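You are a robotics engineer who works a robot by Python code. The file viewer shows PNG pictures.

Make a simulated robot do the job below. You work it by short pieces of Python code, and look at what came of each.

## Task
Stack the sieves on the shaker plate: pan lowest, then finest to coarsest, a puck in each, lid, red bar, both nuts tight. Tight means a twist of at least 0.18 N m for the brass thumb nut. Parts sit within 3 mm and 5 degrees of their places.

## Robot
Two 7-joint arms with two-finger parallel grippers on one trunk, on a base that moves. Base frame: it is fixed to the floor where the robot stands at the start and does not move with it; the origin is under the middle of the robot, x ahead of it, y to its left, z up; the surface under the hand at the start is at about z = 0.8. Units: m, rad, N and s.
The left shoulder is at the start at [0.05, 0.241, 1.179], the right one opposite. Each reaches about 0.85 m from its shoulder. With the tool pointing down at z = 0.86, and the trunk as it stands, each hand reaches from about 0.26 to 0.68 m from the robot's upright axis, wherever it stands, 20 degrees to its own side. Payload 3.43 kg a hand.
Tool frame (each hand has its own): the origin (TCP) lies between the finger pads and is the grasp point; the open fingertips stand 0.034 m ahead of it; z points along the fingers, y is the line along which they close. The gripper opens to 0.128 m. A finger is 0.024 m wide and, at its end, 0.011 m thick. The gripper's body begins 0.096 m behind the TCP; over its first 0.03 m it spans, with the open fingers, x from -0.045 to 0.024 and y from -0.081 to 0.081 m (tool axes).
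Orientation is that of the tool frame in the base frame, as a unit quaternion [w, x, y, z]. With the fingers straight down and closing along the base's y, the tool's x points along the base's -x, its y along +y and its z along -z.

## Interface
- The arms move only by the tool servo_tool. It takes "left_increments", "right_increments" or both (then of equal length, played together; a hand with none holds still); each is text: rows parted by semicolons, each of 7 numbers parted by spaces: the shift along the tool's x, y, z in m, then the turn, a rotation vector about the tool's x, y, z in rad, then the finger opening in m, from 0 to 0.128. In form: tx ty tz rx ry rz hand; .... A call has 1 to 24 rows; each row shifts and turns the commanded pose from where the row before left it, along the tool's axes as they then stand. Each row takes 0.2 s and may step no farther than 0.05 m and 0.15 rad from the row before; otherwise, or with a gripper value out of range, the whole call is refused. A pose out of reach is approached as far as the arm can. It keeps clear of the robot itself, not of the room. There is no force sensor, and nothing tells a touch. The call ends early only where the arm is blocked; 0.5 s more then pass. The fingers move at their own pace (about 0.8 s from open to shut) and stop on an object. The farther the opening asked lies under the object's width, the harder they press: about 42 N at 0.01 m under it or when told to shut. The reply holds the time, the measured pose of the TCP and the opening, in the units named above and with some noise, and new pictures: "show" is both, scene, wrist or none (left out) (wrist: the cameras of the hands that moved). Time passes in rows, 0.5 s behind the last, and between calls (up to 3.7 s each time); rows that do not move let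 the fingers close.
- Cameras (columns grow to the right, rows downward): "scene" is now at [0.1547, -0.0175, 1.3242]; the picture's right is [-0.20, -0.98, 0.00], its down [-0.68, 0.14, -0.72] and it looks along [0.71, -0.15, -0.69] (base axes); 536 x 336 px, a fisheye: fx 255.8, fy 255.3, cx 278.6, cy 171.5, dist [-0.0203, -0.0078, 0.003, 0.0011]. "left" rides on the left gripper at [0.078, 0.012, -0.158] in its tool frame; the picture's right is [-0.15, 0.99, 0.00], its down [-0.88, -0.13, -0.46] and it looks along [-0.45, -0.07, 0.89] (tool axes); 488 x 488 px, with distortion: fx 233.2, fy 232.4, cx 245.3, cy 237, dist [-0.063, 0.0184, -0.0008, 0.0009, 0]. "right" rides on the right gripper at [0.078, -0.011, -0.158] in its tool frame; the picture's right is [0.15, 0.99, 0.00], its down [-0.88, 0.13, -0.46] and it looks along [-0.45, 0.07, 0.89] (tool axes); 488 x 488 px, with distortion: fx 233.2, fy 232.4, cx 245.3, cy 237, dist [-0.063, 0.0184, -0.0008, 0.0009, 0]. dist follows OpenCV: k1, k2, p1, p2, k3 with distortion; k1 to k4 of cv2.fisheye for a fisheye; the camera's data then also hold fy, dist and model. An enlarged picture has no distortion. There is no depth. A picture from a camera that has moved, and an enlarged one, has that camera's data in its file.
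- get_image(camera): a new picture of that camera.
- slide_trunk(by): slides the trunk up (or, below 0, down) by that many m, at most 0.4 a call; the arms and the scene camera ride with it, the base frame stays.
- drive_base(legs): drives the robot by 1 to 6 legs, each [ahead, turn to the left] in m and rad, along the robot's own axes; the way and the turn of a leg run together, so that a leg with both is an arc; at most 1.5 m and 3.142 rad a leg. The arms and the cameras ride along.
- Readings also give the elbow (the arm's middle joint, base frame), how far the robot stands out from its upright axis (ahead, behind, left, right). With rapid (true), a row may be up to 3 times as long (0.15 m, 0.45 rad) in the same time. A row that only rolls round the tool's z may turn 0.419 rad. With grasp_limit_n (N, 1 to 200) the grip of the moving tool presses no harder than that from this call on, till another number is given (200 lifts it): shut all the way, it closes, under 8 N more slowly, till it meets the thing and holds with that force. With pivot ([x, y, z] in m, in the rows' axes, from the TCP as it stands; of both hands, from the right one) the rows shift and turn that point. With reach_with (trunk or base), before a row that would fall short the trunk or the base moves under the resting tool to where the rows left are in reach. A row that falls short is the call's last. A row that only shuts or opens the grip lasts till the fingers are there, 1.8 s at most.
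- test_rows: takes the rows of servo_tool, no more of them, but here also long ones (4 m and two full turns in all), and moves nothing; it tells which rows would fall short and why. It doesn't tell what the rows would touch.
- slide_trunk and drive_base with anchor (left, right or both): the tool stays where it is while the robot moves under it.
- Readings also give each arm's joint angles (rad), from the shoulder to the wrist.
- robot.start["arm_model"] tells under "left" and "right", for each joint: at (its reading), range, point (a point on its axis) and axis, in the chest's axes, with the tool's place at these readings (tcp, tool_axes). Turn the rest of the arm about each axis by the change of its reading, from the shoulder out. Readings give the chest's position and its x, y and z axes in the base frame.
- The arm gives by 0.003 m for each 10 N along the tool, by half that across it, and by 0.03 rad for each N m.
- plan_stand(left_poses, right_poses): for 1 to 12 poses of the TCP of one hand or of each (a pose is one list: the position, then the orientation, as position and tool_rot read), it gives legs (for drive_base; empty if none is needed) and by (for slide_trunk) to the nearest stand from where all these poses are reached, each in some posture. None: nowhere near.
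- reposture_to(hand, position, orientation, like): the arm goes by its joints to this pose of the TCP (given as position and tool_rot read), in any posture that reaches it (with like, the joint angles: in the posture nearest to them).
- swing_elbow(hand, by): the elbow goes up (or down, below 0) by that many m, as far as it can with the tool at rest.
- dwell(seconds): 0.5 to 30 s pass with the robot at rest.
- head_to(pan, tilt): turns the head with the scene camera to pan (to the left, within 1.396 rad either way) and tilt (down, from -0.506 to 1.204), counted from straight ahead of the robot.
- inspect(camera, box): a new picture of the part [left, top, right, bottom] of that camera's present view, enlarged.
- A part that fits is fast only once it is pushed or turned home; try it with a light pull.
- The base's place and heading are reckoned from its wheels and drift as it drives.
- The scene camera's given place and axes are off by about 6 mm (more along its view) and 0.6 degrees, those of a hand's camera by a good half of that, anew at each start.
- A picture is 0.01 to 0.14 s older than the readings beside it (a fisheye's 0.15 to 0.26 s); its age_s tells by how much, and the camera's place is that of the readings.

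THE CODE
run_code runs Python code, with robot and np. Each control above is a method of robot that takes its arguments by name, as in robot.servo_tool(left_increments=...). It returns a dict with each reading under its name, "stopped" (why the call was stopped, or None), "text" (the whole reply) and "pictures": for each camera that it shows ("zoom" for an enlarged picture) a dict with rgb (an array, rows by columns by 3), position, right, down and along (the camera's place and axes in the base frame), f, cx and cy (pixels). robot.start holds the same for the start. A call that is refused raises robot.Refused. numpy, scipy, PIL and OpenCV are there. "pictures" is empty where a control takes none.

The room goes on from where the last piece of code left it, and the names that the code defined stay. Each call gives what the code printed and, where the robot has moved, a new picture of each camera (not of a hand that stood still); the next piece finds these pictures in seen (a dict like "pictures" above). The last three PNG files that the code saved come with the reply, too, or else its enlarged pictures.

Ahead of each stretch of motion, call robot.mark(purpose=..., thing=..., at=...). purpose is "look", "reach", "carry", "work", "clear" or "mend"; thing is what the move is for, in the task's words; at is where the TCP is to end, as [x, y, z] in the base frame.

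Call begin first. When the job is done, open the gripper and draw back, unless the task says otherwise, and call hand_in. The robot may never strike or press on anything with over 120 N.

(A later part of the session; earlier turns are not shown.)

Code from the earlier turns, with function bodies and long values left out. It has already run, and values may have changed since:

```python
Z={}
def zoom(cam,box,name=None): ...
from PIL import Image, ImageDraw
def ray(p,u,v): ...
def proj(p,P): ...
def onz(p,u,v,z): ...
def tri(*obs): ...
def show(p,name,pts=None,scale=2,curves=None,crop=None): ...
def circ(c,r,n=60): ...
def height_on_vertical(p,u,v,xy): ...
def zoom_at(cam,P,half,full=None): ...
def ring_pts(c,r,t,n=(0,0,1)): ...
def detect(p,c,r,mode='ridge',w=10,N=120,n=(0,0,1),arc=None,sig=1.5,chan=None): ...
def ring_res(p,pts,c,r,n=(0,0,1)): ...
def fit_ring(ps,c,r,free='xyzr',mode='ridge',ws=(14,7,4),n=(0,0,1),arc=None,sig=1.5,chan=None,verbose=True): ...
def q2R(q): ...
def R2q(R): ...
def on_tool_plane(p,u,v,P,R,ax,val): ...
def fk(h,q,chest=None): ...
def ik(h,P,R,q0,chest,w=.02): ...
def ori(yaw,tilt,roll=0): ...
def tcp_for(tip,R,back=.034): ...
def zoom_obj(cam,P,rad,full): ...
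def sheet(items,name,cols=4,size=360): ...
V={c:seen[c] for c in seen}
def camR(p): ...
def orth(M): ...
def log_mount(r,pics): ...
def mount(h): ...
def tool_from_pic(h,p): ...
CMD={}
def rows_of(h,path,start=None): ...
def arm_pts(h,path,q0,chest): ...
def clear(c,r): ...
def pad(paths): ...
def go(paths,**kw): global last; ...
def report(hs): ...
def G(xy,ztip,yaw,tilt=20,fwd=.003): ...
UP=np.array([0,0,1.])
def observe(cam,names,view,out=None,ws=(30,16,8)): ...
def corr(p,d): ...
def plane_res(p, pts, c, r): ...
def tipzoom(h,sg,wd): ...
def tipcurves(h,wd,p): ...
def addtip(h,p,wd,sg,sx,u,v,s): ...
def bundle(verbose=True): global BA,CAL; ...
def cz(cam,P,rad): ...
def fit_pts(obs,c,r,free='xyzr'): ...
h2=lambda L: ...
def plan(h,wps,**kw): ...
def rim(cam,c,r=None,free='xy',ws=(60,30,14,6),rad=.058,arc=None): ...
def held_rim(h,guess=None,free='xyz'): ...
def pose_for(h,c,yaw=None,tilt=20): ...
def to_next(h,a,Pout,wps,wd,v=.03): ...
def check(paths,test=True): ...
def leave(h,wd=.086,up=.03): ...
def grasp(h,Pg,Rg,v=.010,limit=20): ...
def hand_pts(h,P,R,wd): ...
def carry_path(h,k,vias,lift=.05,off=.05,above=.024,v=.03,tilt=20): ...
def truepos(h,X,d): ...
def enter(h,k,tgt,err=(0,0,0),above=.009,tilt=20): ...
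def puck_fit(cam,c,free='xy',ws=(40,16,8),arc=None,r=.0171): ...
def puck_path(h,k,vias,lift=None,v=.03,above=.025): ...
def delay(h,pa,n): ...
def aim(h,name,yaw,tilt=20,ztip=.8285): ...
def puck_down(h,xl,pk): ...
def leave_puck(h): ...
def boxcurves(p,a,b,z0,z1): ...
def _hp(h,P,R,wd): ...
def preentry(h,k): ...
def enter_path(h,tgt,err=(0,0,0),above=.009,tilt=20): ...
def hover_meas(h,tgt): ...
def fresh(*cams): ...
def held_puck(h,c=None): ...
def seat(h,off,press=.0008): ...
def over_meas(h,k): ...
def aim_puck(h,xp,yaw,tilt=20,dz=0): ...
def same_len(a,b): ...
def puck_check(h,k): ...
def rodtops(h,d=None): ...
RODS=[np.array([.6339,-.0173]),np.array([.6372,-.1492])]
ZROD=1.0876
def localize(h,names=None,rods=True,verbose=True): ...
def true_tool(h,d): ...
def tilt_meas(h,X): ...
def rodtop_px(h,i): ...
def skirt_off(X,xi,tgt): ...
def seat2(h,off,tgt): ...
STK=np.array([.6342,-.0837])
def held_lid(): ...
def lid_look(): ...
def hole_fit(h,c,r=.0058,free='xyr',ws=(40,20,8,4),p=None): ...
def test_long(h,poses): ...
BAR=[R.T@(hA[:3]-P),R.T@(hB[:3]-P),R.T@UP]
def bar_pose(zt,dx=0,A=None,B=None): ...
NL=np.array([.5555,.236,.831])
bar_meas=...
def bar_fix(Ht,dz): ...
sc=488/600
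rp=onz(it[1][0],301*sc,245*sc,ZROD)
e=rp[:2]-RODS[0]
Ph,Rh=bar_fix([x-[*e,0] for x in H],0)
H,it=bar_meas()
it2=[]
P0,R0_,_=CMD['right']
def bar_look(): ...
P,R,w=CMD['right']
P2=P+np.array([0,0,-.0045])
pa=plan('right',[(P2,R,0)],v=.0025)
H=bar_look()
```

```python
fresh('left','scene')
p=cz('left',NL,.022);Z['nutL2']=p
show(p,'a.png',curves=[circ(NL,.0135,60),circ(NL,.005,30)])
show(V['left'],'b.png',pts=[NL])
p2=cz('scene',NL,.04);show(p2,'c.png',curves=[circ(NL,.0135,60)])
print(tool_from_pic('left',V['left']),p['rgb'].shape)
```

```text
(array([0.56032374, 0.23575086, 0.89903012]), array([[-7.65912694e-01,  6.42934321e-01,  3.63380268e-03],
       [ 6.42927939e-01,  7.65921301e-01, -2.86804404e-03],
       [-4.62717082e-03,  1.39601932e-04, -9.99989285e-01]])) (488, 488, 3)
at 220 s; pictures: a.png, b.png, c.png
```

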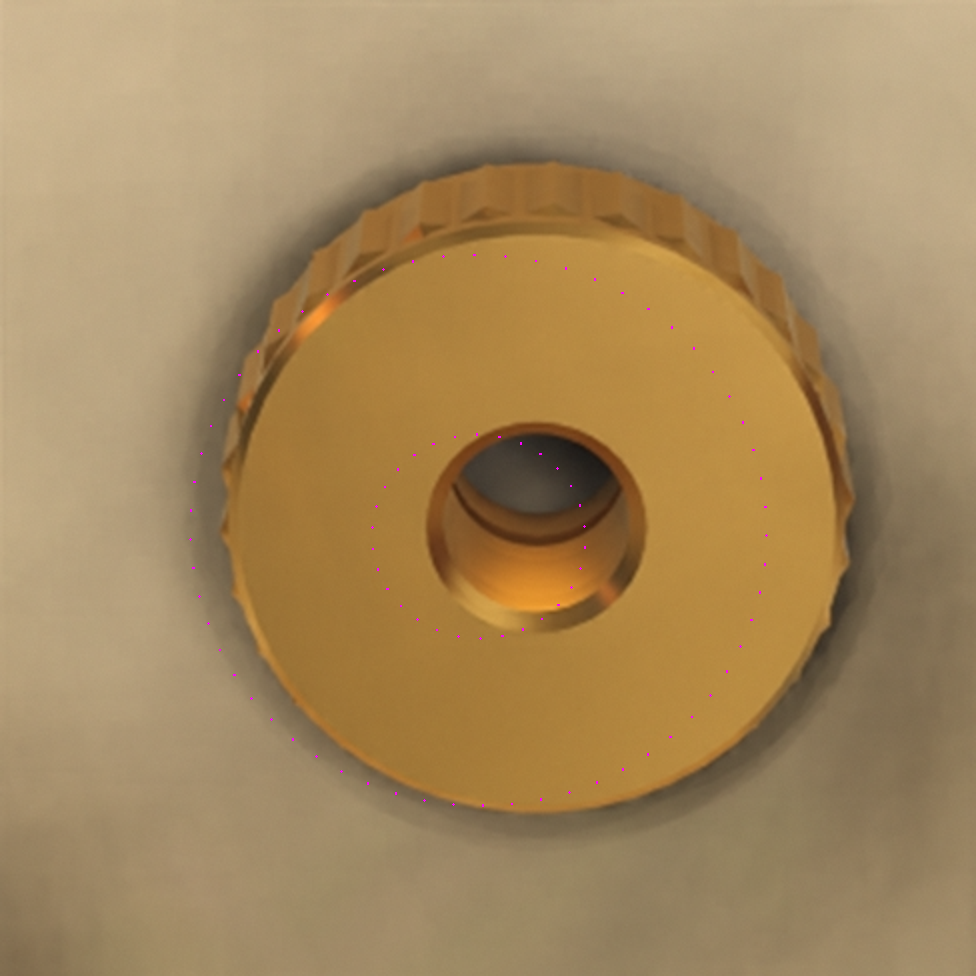

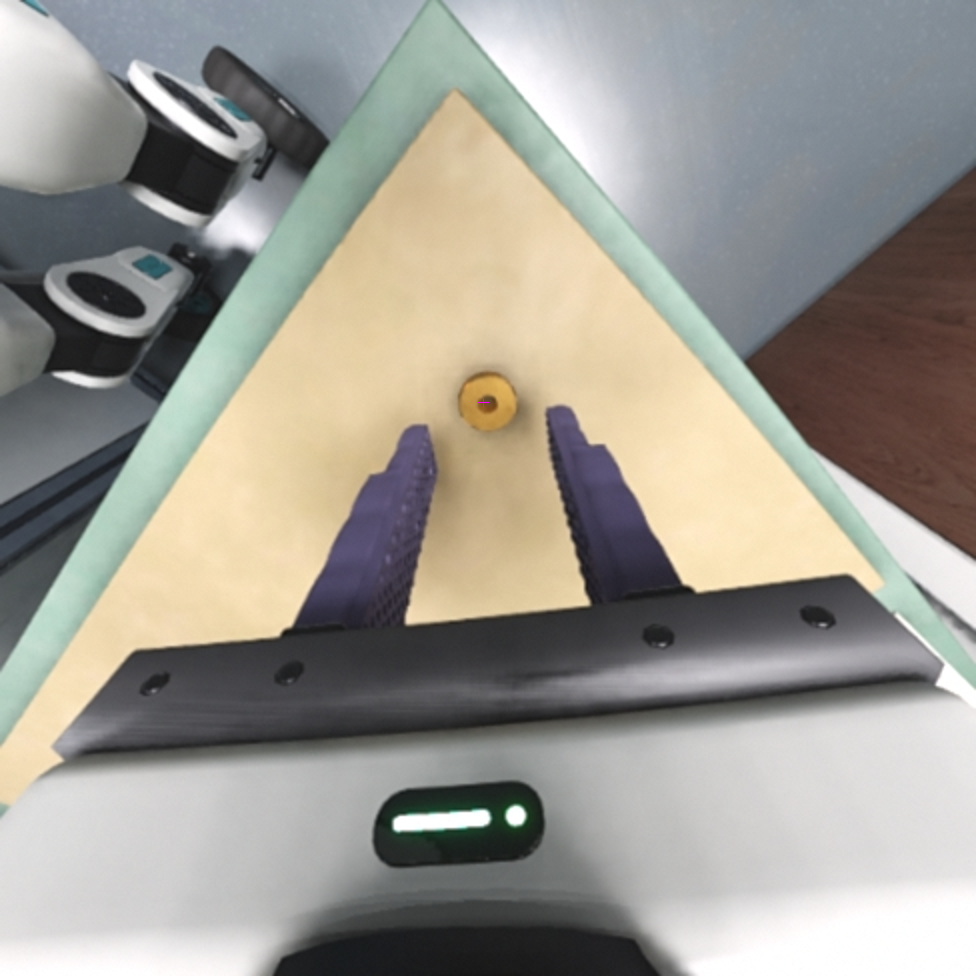

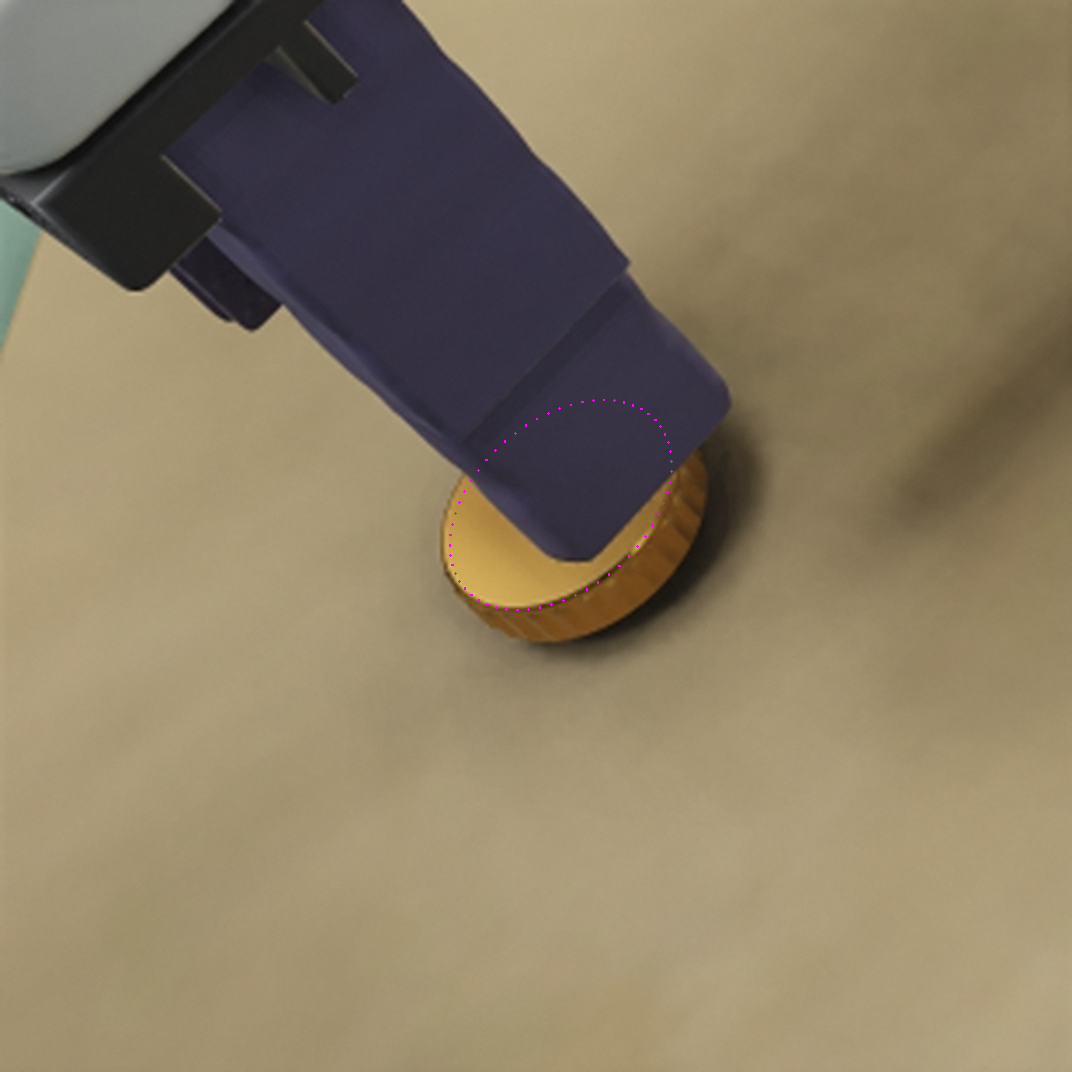

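```python
p=Z['nutL2']
c=onz(p,537/2,527/2,.831);print(c)
x=fit_ring(p,c,.0051,'xyr',mode='color',ws=(5,3),sig=1.2)
x2=fit_ring(p,x[:3],.0141,'xyr',mode='color',ws=(5,3),sig=1.2)
show(p,'a.png',curves=[circ(x[:3],x[3],60),circ(x2[:3],x2[3],90),circ(x2[:3]-[0,0,.001],.015,90),circ(x2[:3]-[0,0,.008],.015,90),circ(x2[:3]-[0,0,.0155],.0045,60)])
NLc=(x[:3]+x2[:3])/2;print(NLc)
for k in ['nutR1','nutR2','nutLs']:
    print(k,Z[k]['position'],Z[k]['rgb'].shape)
show(Z['nutLs'],'b.png')
ps=cz('scene',[.535,-.241,.826],.025);show(ps,'c.png',curves=[circ([.535,-.241,.831],.0142,60)])
```

```text
[0.55723093 0.23819976 0.831     ]
  ring [0.5572 0.2381 0.831  0.0052 0.     0.    ] n 116 med 0.01 in 1.0
  ring [0.5573 0.238  0.831  0.0141 0.     0.    ] n 100 med 0.53 in 0.79
[0.55724342 0.2380399  0.831     ]
nutR1 [ 0.53058706 -0.19634171  1.04908026] (488, 488, 3)
nutR2 [ 0.53083367 -0.19537155  1.0139593 ] (488, 488, 3)
nutLs [ 0.28544987 -0.01938031  1.32357263] (536, 536, 3)
at 220 s; pictures: a.png, b.png, c.png
```

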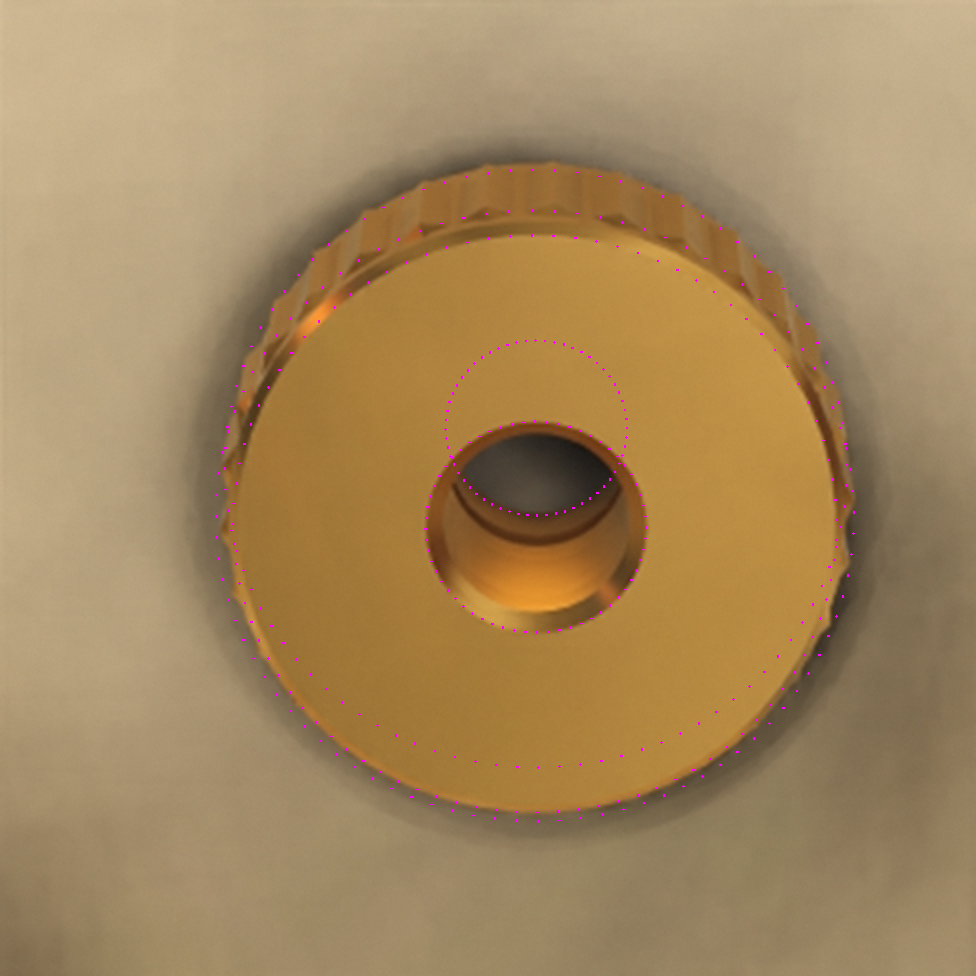

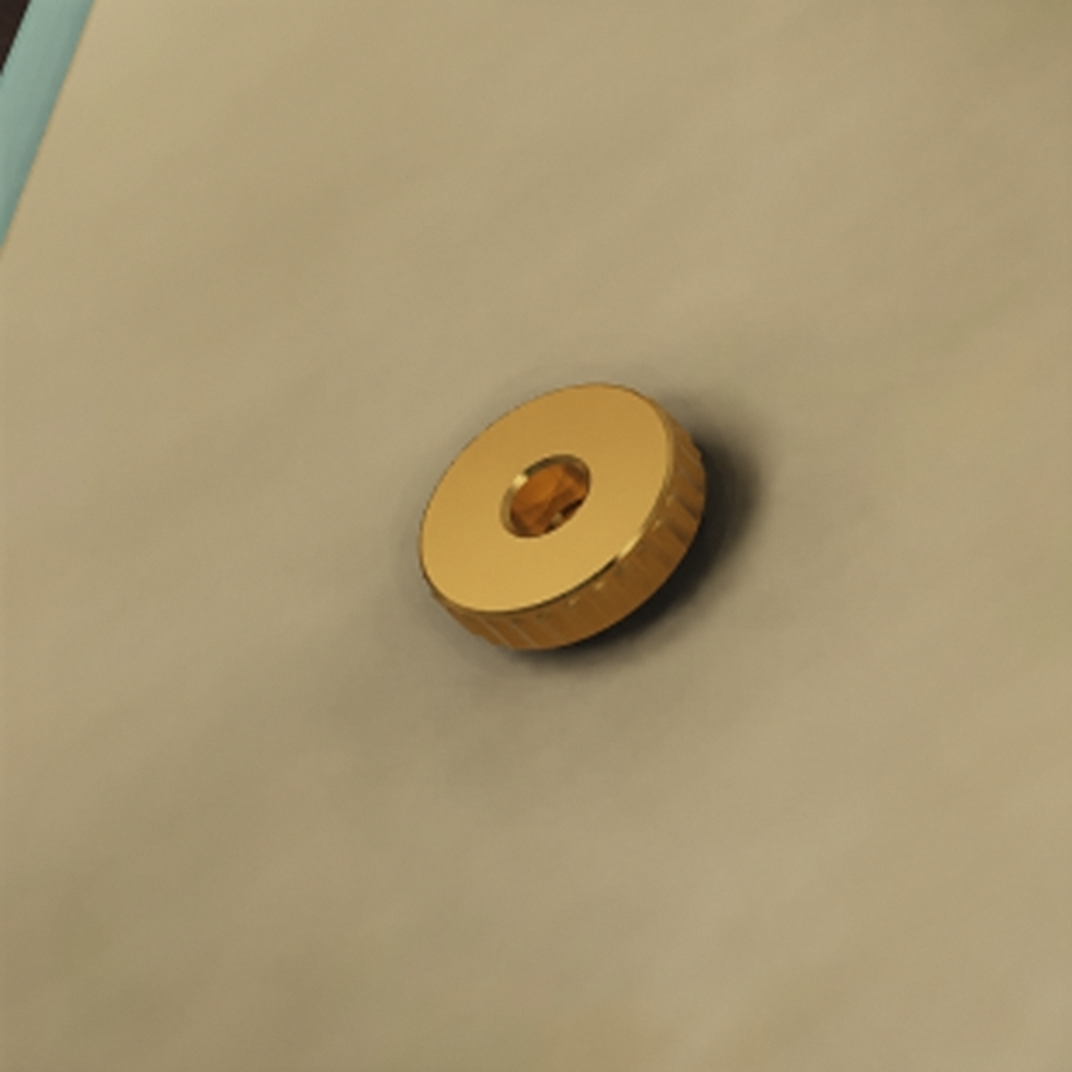

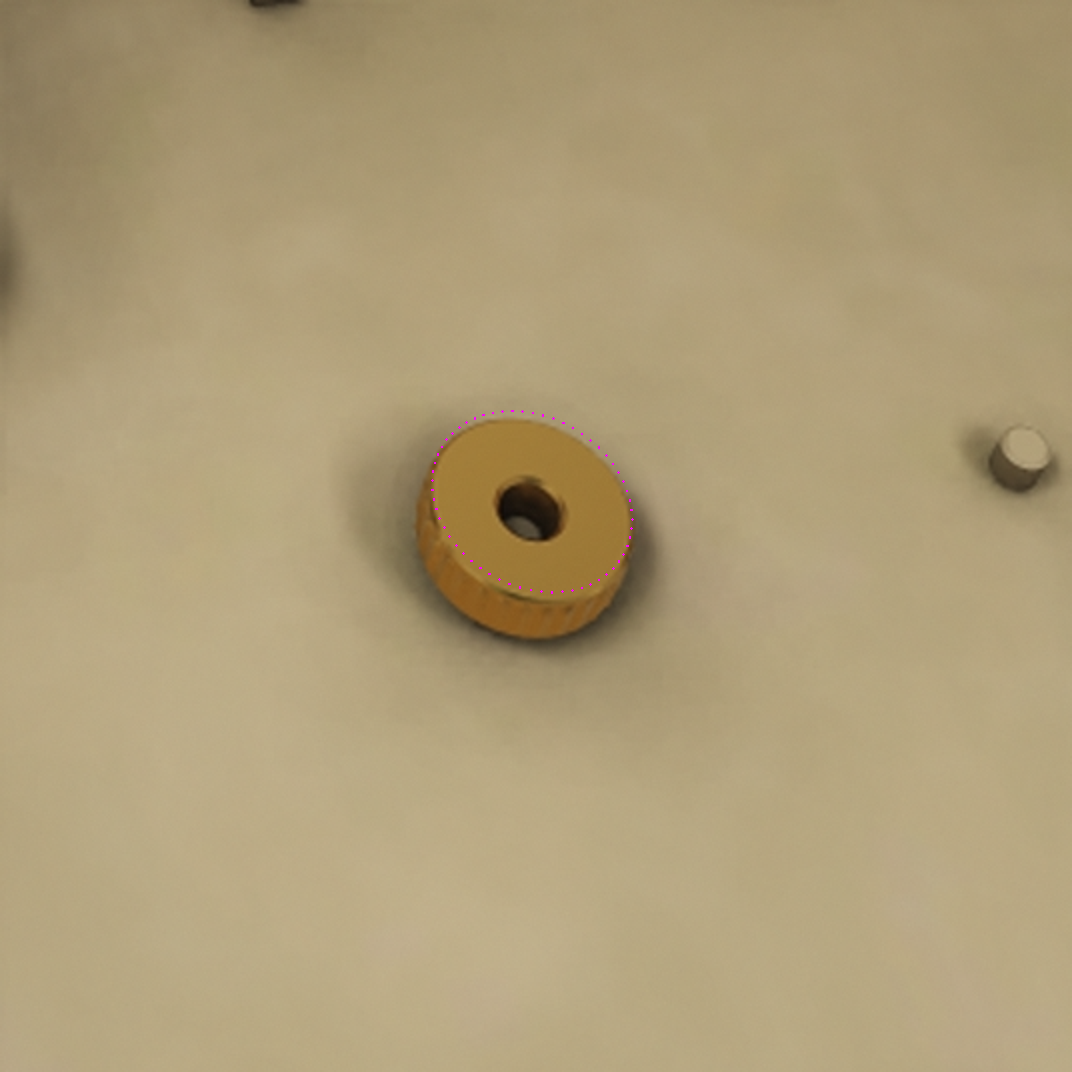

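```python
NL=np.array([.5572,.2380,.831])
psn=cz('scene',[.535,-.241,.826],.025)
x=fit_ring(psn,[.534,-.241,.831],.0141,'xy',mode='color',ws=(7,4),sig=1.2);NR=x[:3].copy()
P,R,w=CMD['right']
Pa=P+[0,0,.003]
rel=[(Pa,R,.045),(Pa,R,.045)]
up=plan('right',[(Pa+[0,0,.045],R,.045)],v=.02,start=rel[-1])
PR,RR=G(NR,.8215+.04,165,tilt=0,fwd=0)
mid=(np.array([.545,-.25,1.135]),ori(135,5,180),.05)
pr=plan('right',[(Pa+[0,0,.05],R,.045),mid,(PR+[0,0,.06],RR,.05),(PR,RR,.05)],v=.035,start=rel[-1])
print(len(pr))
PL,RL=G(NL,.8215,140,tilt=0,fwd=0)
eL=tool_from_pic('left',V['left'])[0]-CMD['left'][0];print(eL)
pl=plan('left',[(PL-eL*[1,1,.5],RL,.05)],v=.01)
check({'right':rel+pr,'left':delay('left',pl,8)})
```

```text
ring [ 0.534  -0.2404  0.831   0.0141  0.      0.    ] n 116 med 0.45 in 0.75
16
[ 0.00132374 -0.00024914  0.00153012]
left 14 rows; rods mm [183, 183, 183, 183, 183, 183, 183, 183, 183, 184, 184, 185, 186, 186, 186, 186, 186, 186] stack 207 q [ 1.4   0.88 -1.8   1.84  1.36 -1.26  0.31] ikerr 0.0
right 18 rows; rods mm [50, 50, 53, 52, 35, 15, 17, 38, 65, 86, 93, 88, 62, 43, 40, 42, 42, 42] stack 54 q [ 1.27  0.97 -1.52  1.98 -1.81  1.46 -1.85] ikerr 0.0
hand-hand 0.221 0
every row is in reach
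at 220 s; pictures: scene, 774_zoom.png
```

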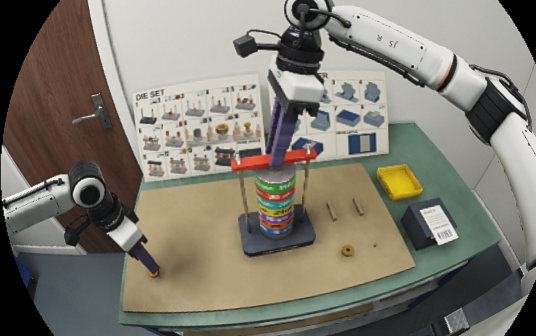

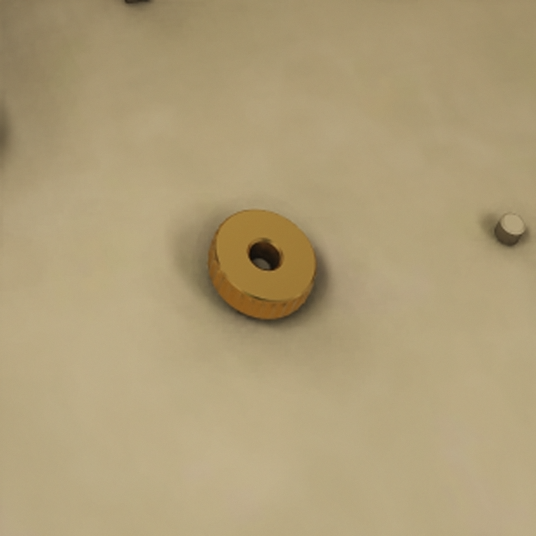

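```python
mid=(np.array([.56,-.225,1.145]),ori(125,6,180),.045)
pr=plan('right',[(Pa+[0,0,.06],R,.045),mid],v=.03,start=rel[-1])
ok=check({'right':rel+pr})
if ok:
    robot.mark(purpose='clear',thing='red bar',at=[float(x) for x in mid[0]])
    go({'right':rel+pr})
    fresh('scene')
    ps_=cz('scene',[*STK,1.06],.09);show(ps_,'a.png',curves=[circ([*r,1.0635],.0056,30) for r in RODS])
```

```text
right 11 rows; rods mm [50, 50, 53, 57, 52, 34, 21, 27, 44, 63, 72] stack 124 q [ 1.72  0.84 -1.27  1.74 -1.29  1.92 -1.19] ikerr 0.0
hand-hand 0.221 0
every row is in reach
right t 222.7 P [ 0.5608 -0.2248  1.1477] err mm [0.8 0.2 2.7] rot deg [-0.02  0.01  0.35] w 0.0447 q [ 1.83  0.86 -1.42  1.73 -1.23  1.85 -1.23]
chest [0.1285, -0.0002, 1.2258] [0.1312, -0.0009, 0.005]
at 223 s; pictures: scene, right, a.png
```

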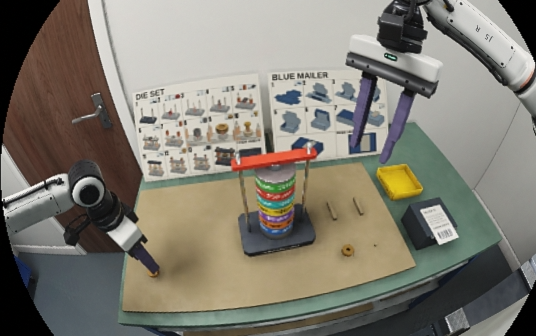

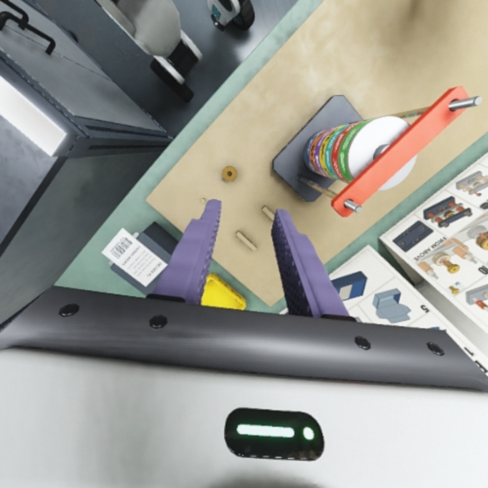

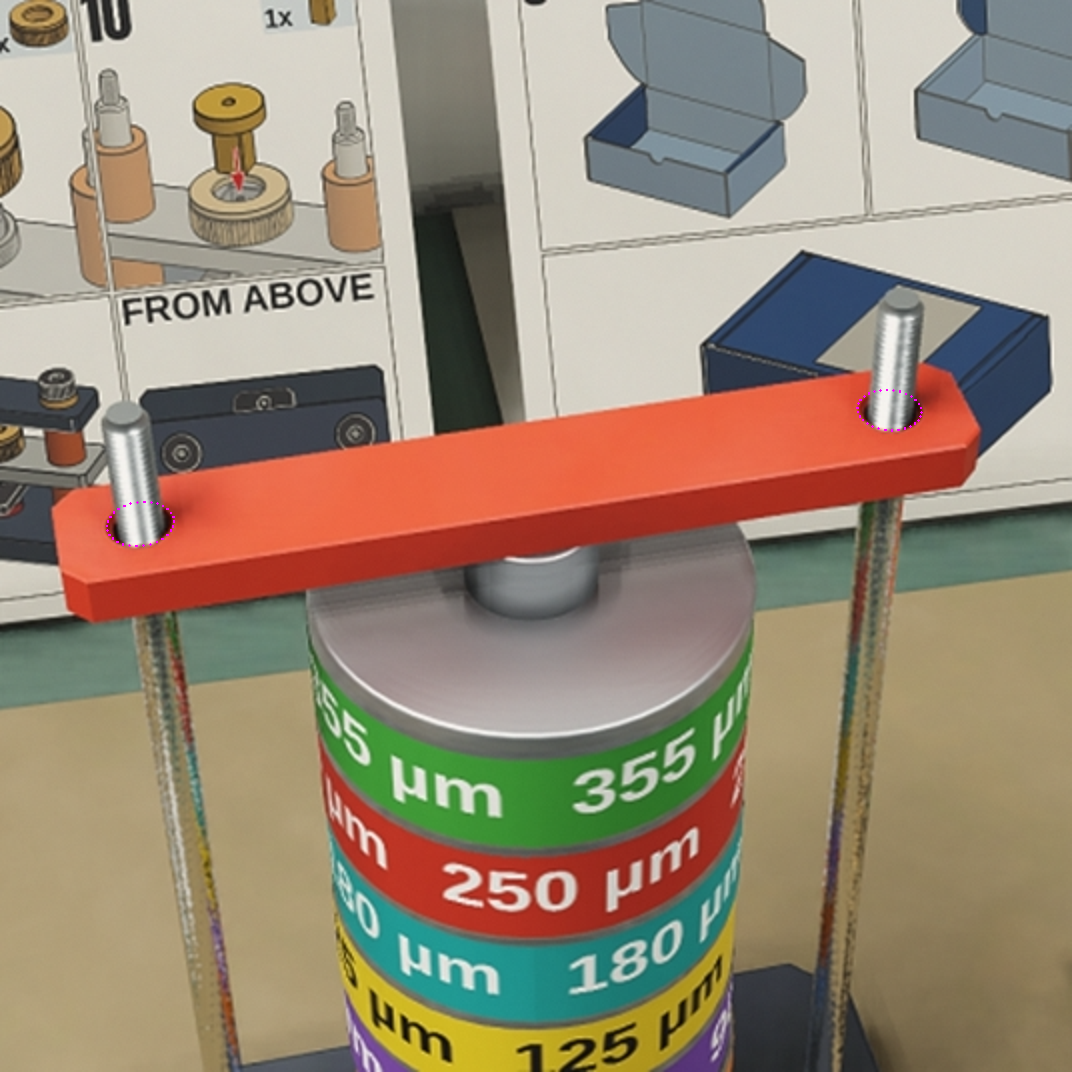

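```python
Z['bar_seated']=ps_
Z['rodR0']=cz('scene',[*RODS[1],1.08],.03);Z['rodL0']=cz('scene',[*RODS[0],1.08],.03)
pr=plan('right',[(PR+[0,0,.10],ori(160,0,180),.05),(PR,RR,.05)],v=.033)
pl=plan('left',[(PL-eL*[1,1,.5],RL,.05)],v=.008)
pl=pl+[pl[-1]]+[(pl[-1][0],RL,0.)]*3
ok=check({'right':pr,'left':pl})
if ok:
    robot.mark(purpose='reach',thing='brass thumb nuts',at=[float(x) for x in PL])
    go({'right':pr,'left':pl},grasp_limit_n=30)
    fresh('scene','left','right')
    p=cz('left',NL,.025);show(p,'a.png',curves=[circ(NL,.0141,60),circ(NL,.0052,30)])
    p=cz('scene',NL,.04);show(p,'b.png',curves=[circ(NL,.0141,60)])
    p=cz('right',NR,.025);show(p,'c.png',curves=[circ(NR,.0141,60),circ(NR,.0052,30)])
```

```text
left 11 rows; rods mm [183, 183, 184, 185, 185, 186, 186, 186, 186, 186, 186] stack 207 q [ 1.4   0.88 -1.8   1.84  1.36 -1.26  0.31] ikerr 0.0
right 9 rows; rods mm [70, 73, 75, 54, 40, 41, 41, 42, 42, 42, 42] stack 54 q [ 1.4   0.96 -1.67  1.98 -1.76  1.39 -1.84] ikerr 0.0
hand-hand 0.305 8
every row is in reach
right t 225.4 P [ 0.5326 -0.2408  0.8975] err mm [-1.4 -0.5  2. ] rot deg [-0.15  0.43  0.29] w 0.0497 q [ 1.39  0.97 -1.65  1.99 -1.76  1.41 -1.85]
left t 225.4 P [0.5554 0.237  0.8547] err mm [-0.5 -1.2 -0. ] rot deg [-0.06 -0.09 -0.05] w 0.0281 q [ 1.42  0.88 -1.81  1.85  1.37 -1.25  0.31]
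chest [0.1287, -0.0002, 1.2228] [0.1313, -0.0009, 0.005]
at 225 s; pictures: scene, right, left, a.png, b.png, c.png
```

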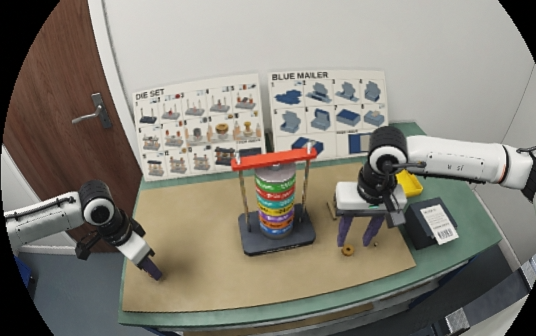

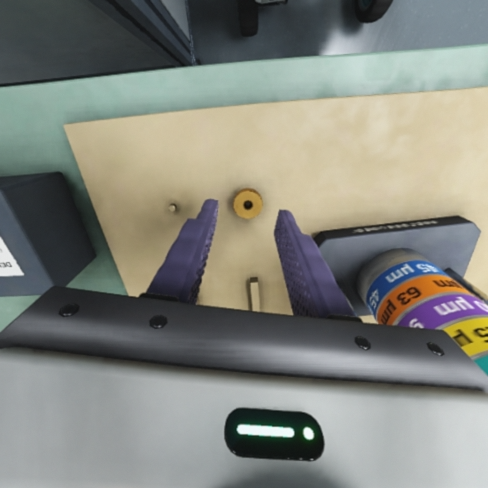

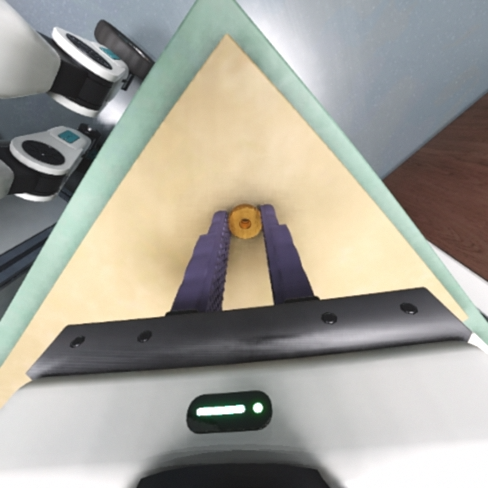

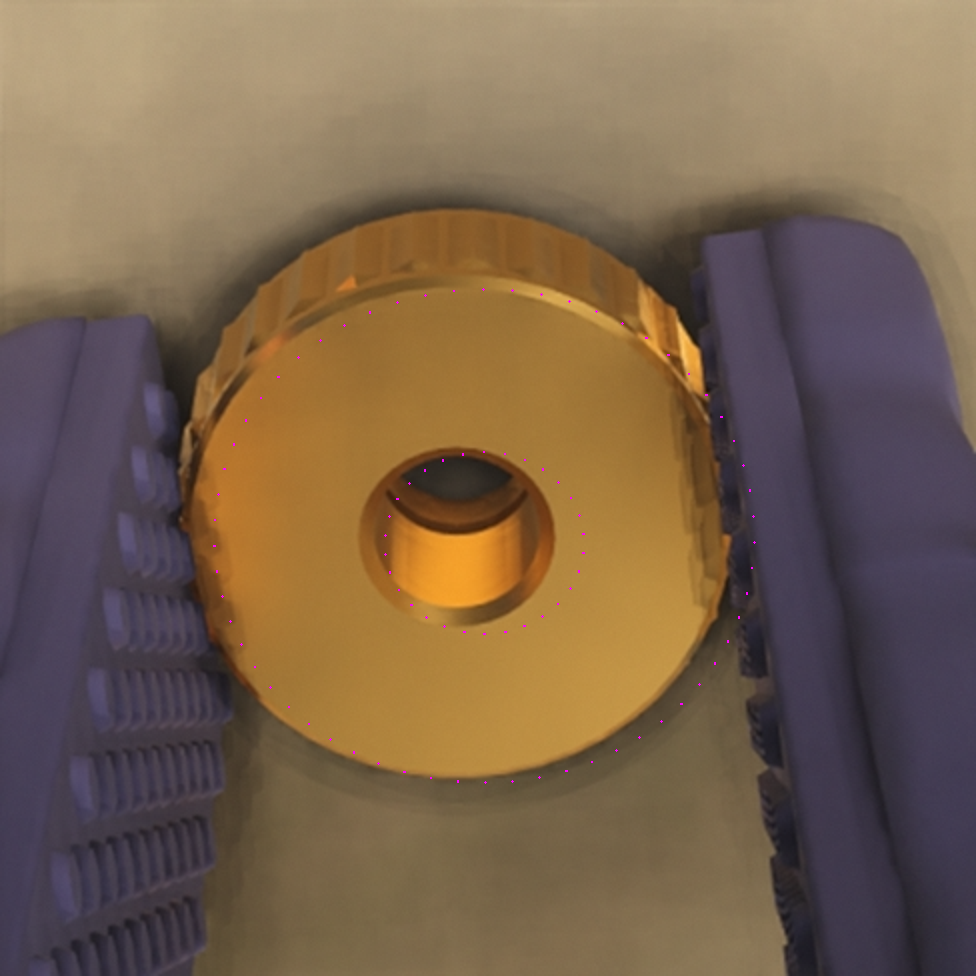

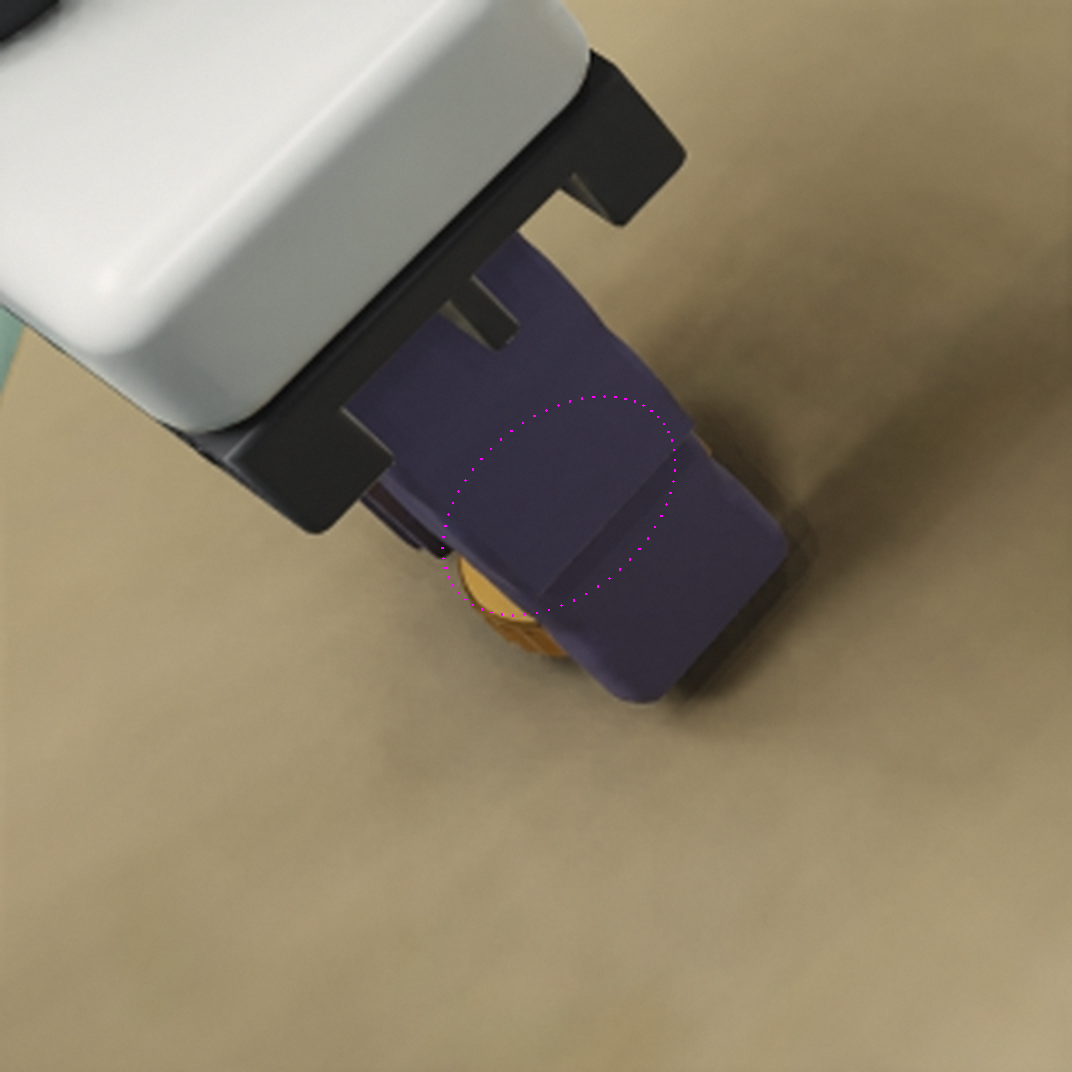

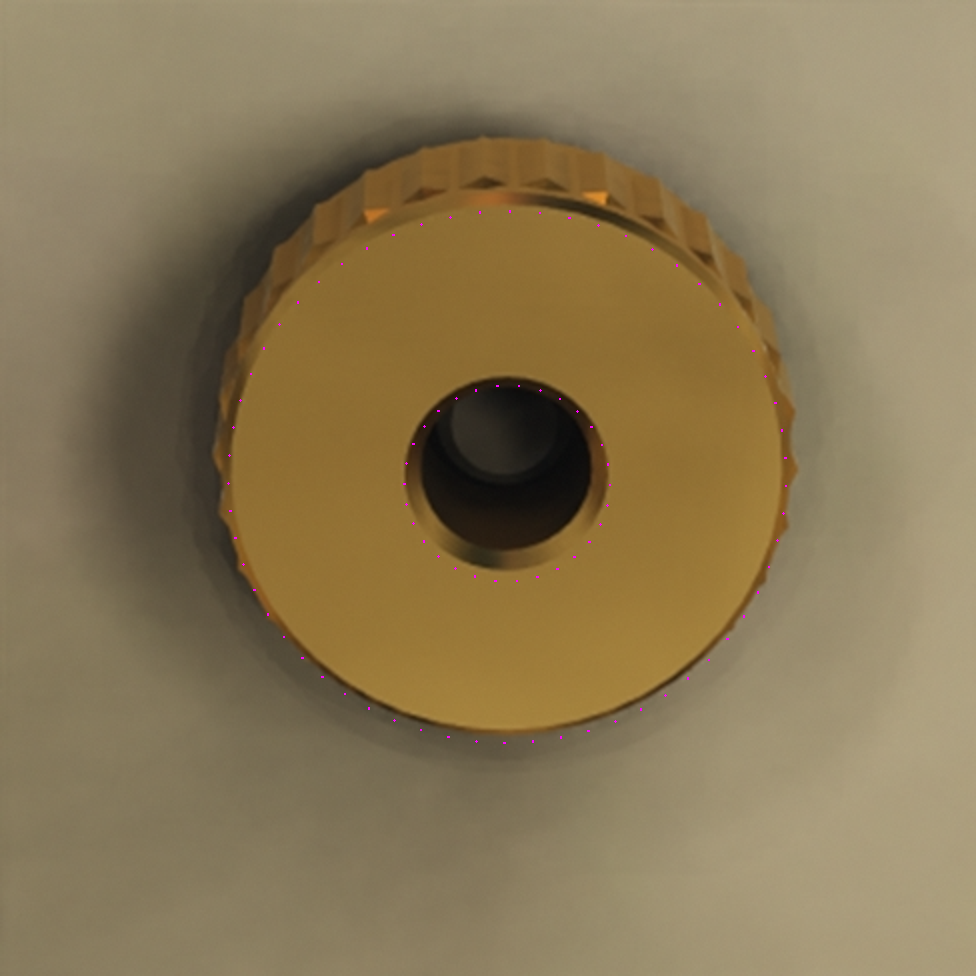

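```python
def bright(p,g=.5):
    q=dict(p);q['rgb']=(255*(p['rgb']/255.)**g).astype(np.uint8);return q
a=cz('right',NR,.009);b=cz('left',NL+[-.001,-.001,0],.009);c=cz('scene',NR,.02)
Z['nutR3']=cz('right',NR,.022);Z['nutL3']=cz('left',NL,.022)
ims=[bright(x)['rgb'] for x in (a,b,Z['nutR2'],Z['nutR1'])]
Image.fromarray(np.vstack([np.hstack(ims[:2]),np.hstack(ims[2:])])).save('a.png')
show(bright(c,.7),'b.png')
```

```text
at 225 s; pictures: a.png, b.png
```

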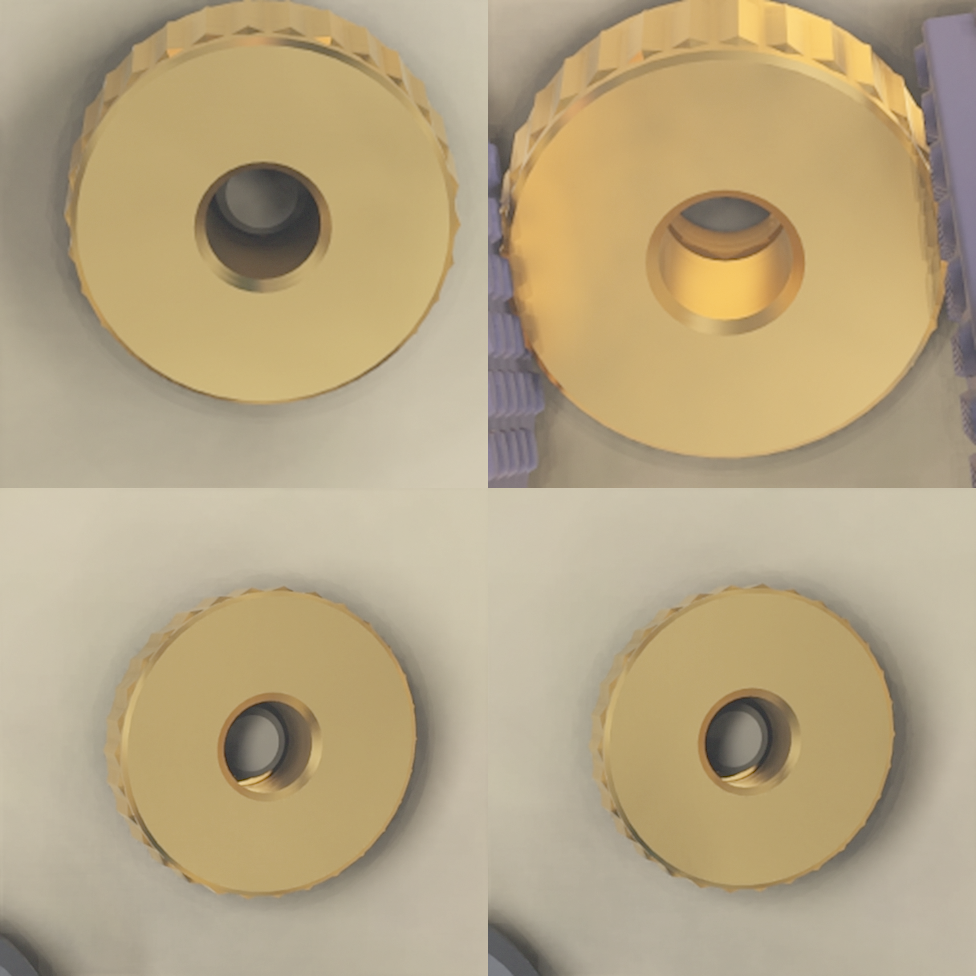

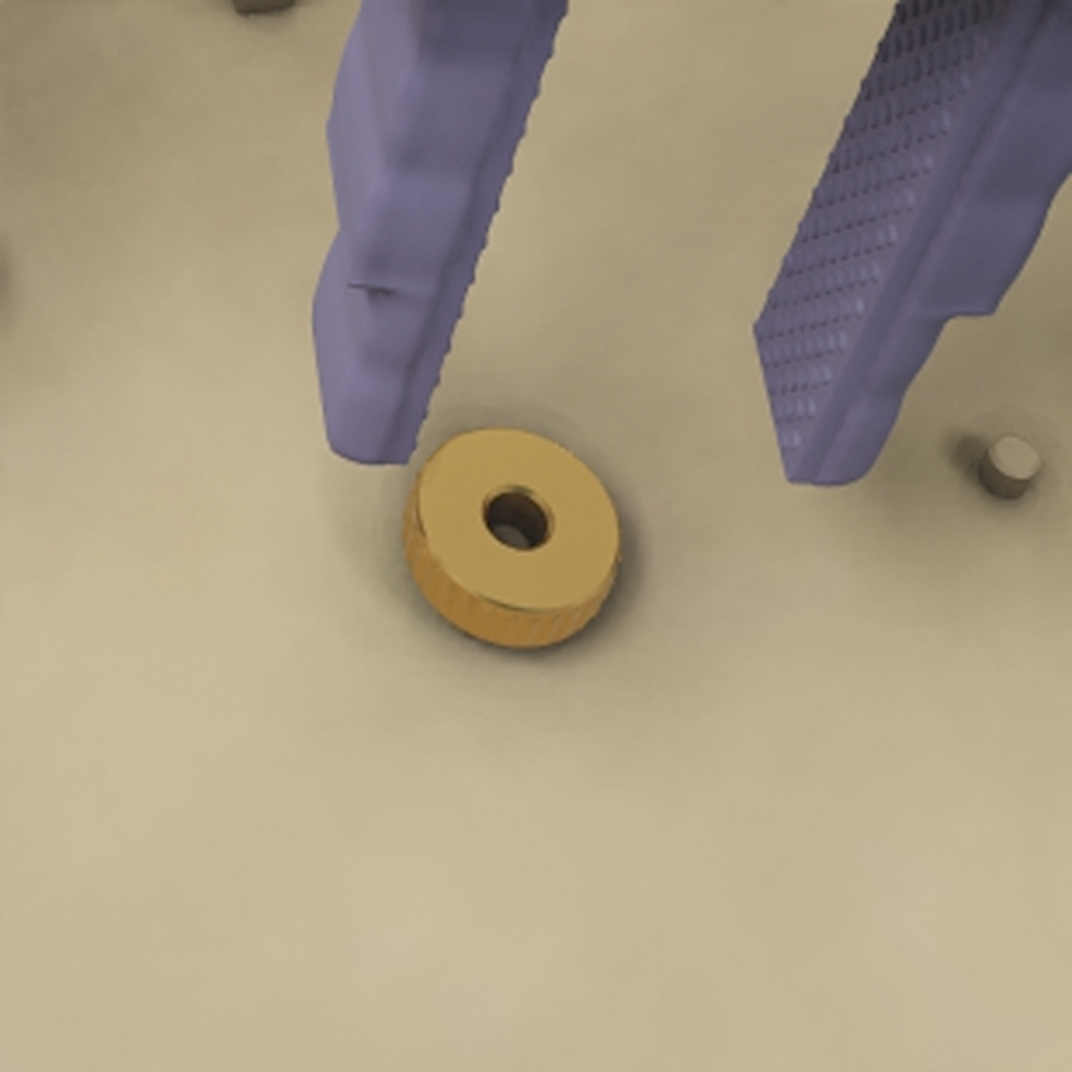

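```python
def nut_fit(h,c,free='xy',r=.0052,save=None):
    p=cz(h,c,.021)
    x=fit_ring(p,c,r,free,mode='color',ws=(6,3),sig=1.2)
    if save: show(p,save,curves=[circ(x[:3],x[3],40),circ(x[:3],.0141,90)])
    return x[:3],p
p=cz('left',NL,.025)
c0=onz(p,457/2,536/2,.831)
c,p=nut_fit('left',c0,'xyr',save='a.png')
P,R=tool_from_pic('left',V['left']);NUT={'left':R.T@(c-P)};print(c,NUT['left'].round(4))
cr,p=nut_fit('right',NR+[-.0005,0,0],'xyr',save='b.png');NR=cr.copy();print(NR)
def nut_pose(h,top,yaw):
    R=ori(yaw,0,180);return np.array(top)-R@NUT[h],R
YL0=295
hov=np.array([*RODS[0],ZROD+.0155+.045])
Ph,Rh=nut_pose('left',hov,YL0)
P0,R0,_=CMD['left']
wps=[(P0+[0,0,.05],ori(143,0,180),0),(np.array([.575,.19,1.05]),ori(200,0,180),0),(np.array([.61,.07,1.17]),ori(260,0,180),0),(Ph,Rh,0)]
pl=plan('left',wps,v=.035,w=.14)
eR=tool_from_pic('right',V['right'])[0]-CMD['right'][0];print(eR)
PRg,RRg=G(NR,.8212,165,tilt=0,fwd=0)
pr=plan('right',[(PRg-eR*[.6,.6,.4],RRg,.05)],v=.008);pr=pr+[pr[-1]]+[(pr[-1][0],RRg,0.)]*3
check({'left':pl,'right':pr})
```

```text
ring [0.5558 0.2373 0.831  0.0051 0.     0.    ] n 115 med 0.01 in 1.0
[0.55579544 0.23731977 0.831     ] [-0.0001  0.0005  0.0237]
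  ring [ 0.5334 -0.2404  0.831   0.0051  0.      0.    ] n 109 med 0.02 in 1.0
[ 0.53344162 -0.24041749  0.831     ]
[-0.00140736 -0.00045499  0.00201574]
left 22 rows; rods mm [185, 179, 169, 157, 148, 141, 138, 140, 138, 133, 130, 132, 121, 106, 94, 86, 77, 66, 55, 48, 45, 46] stack 174 q [ 2.07 -0.01 -1.78  0.99  2.1  -1.68  2.98] ikerr 0.0
right 11 rows; rods mm [42, 42, 42, 42, 42, 42, 42, 42, 42, 42, 42, 42, 42, 42, 42, 42, 42, 42, 42, 42, 42, 42] stack 54 q [ 1.31  0.94 -1.69  1.93 -1.84  1.32 -1.84] ikerr 0.0
hand-hand 0.153 21
every row is in reach
at 225 s; pictures: scene, a.png, b.png
```

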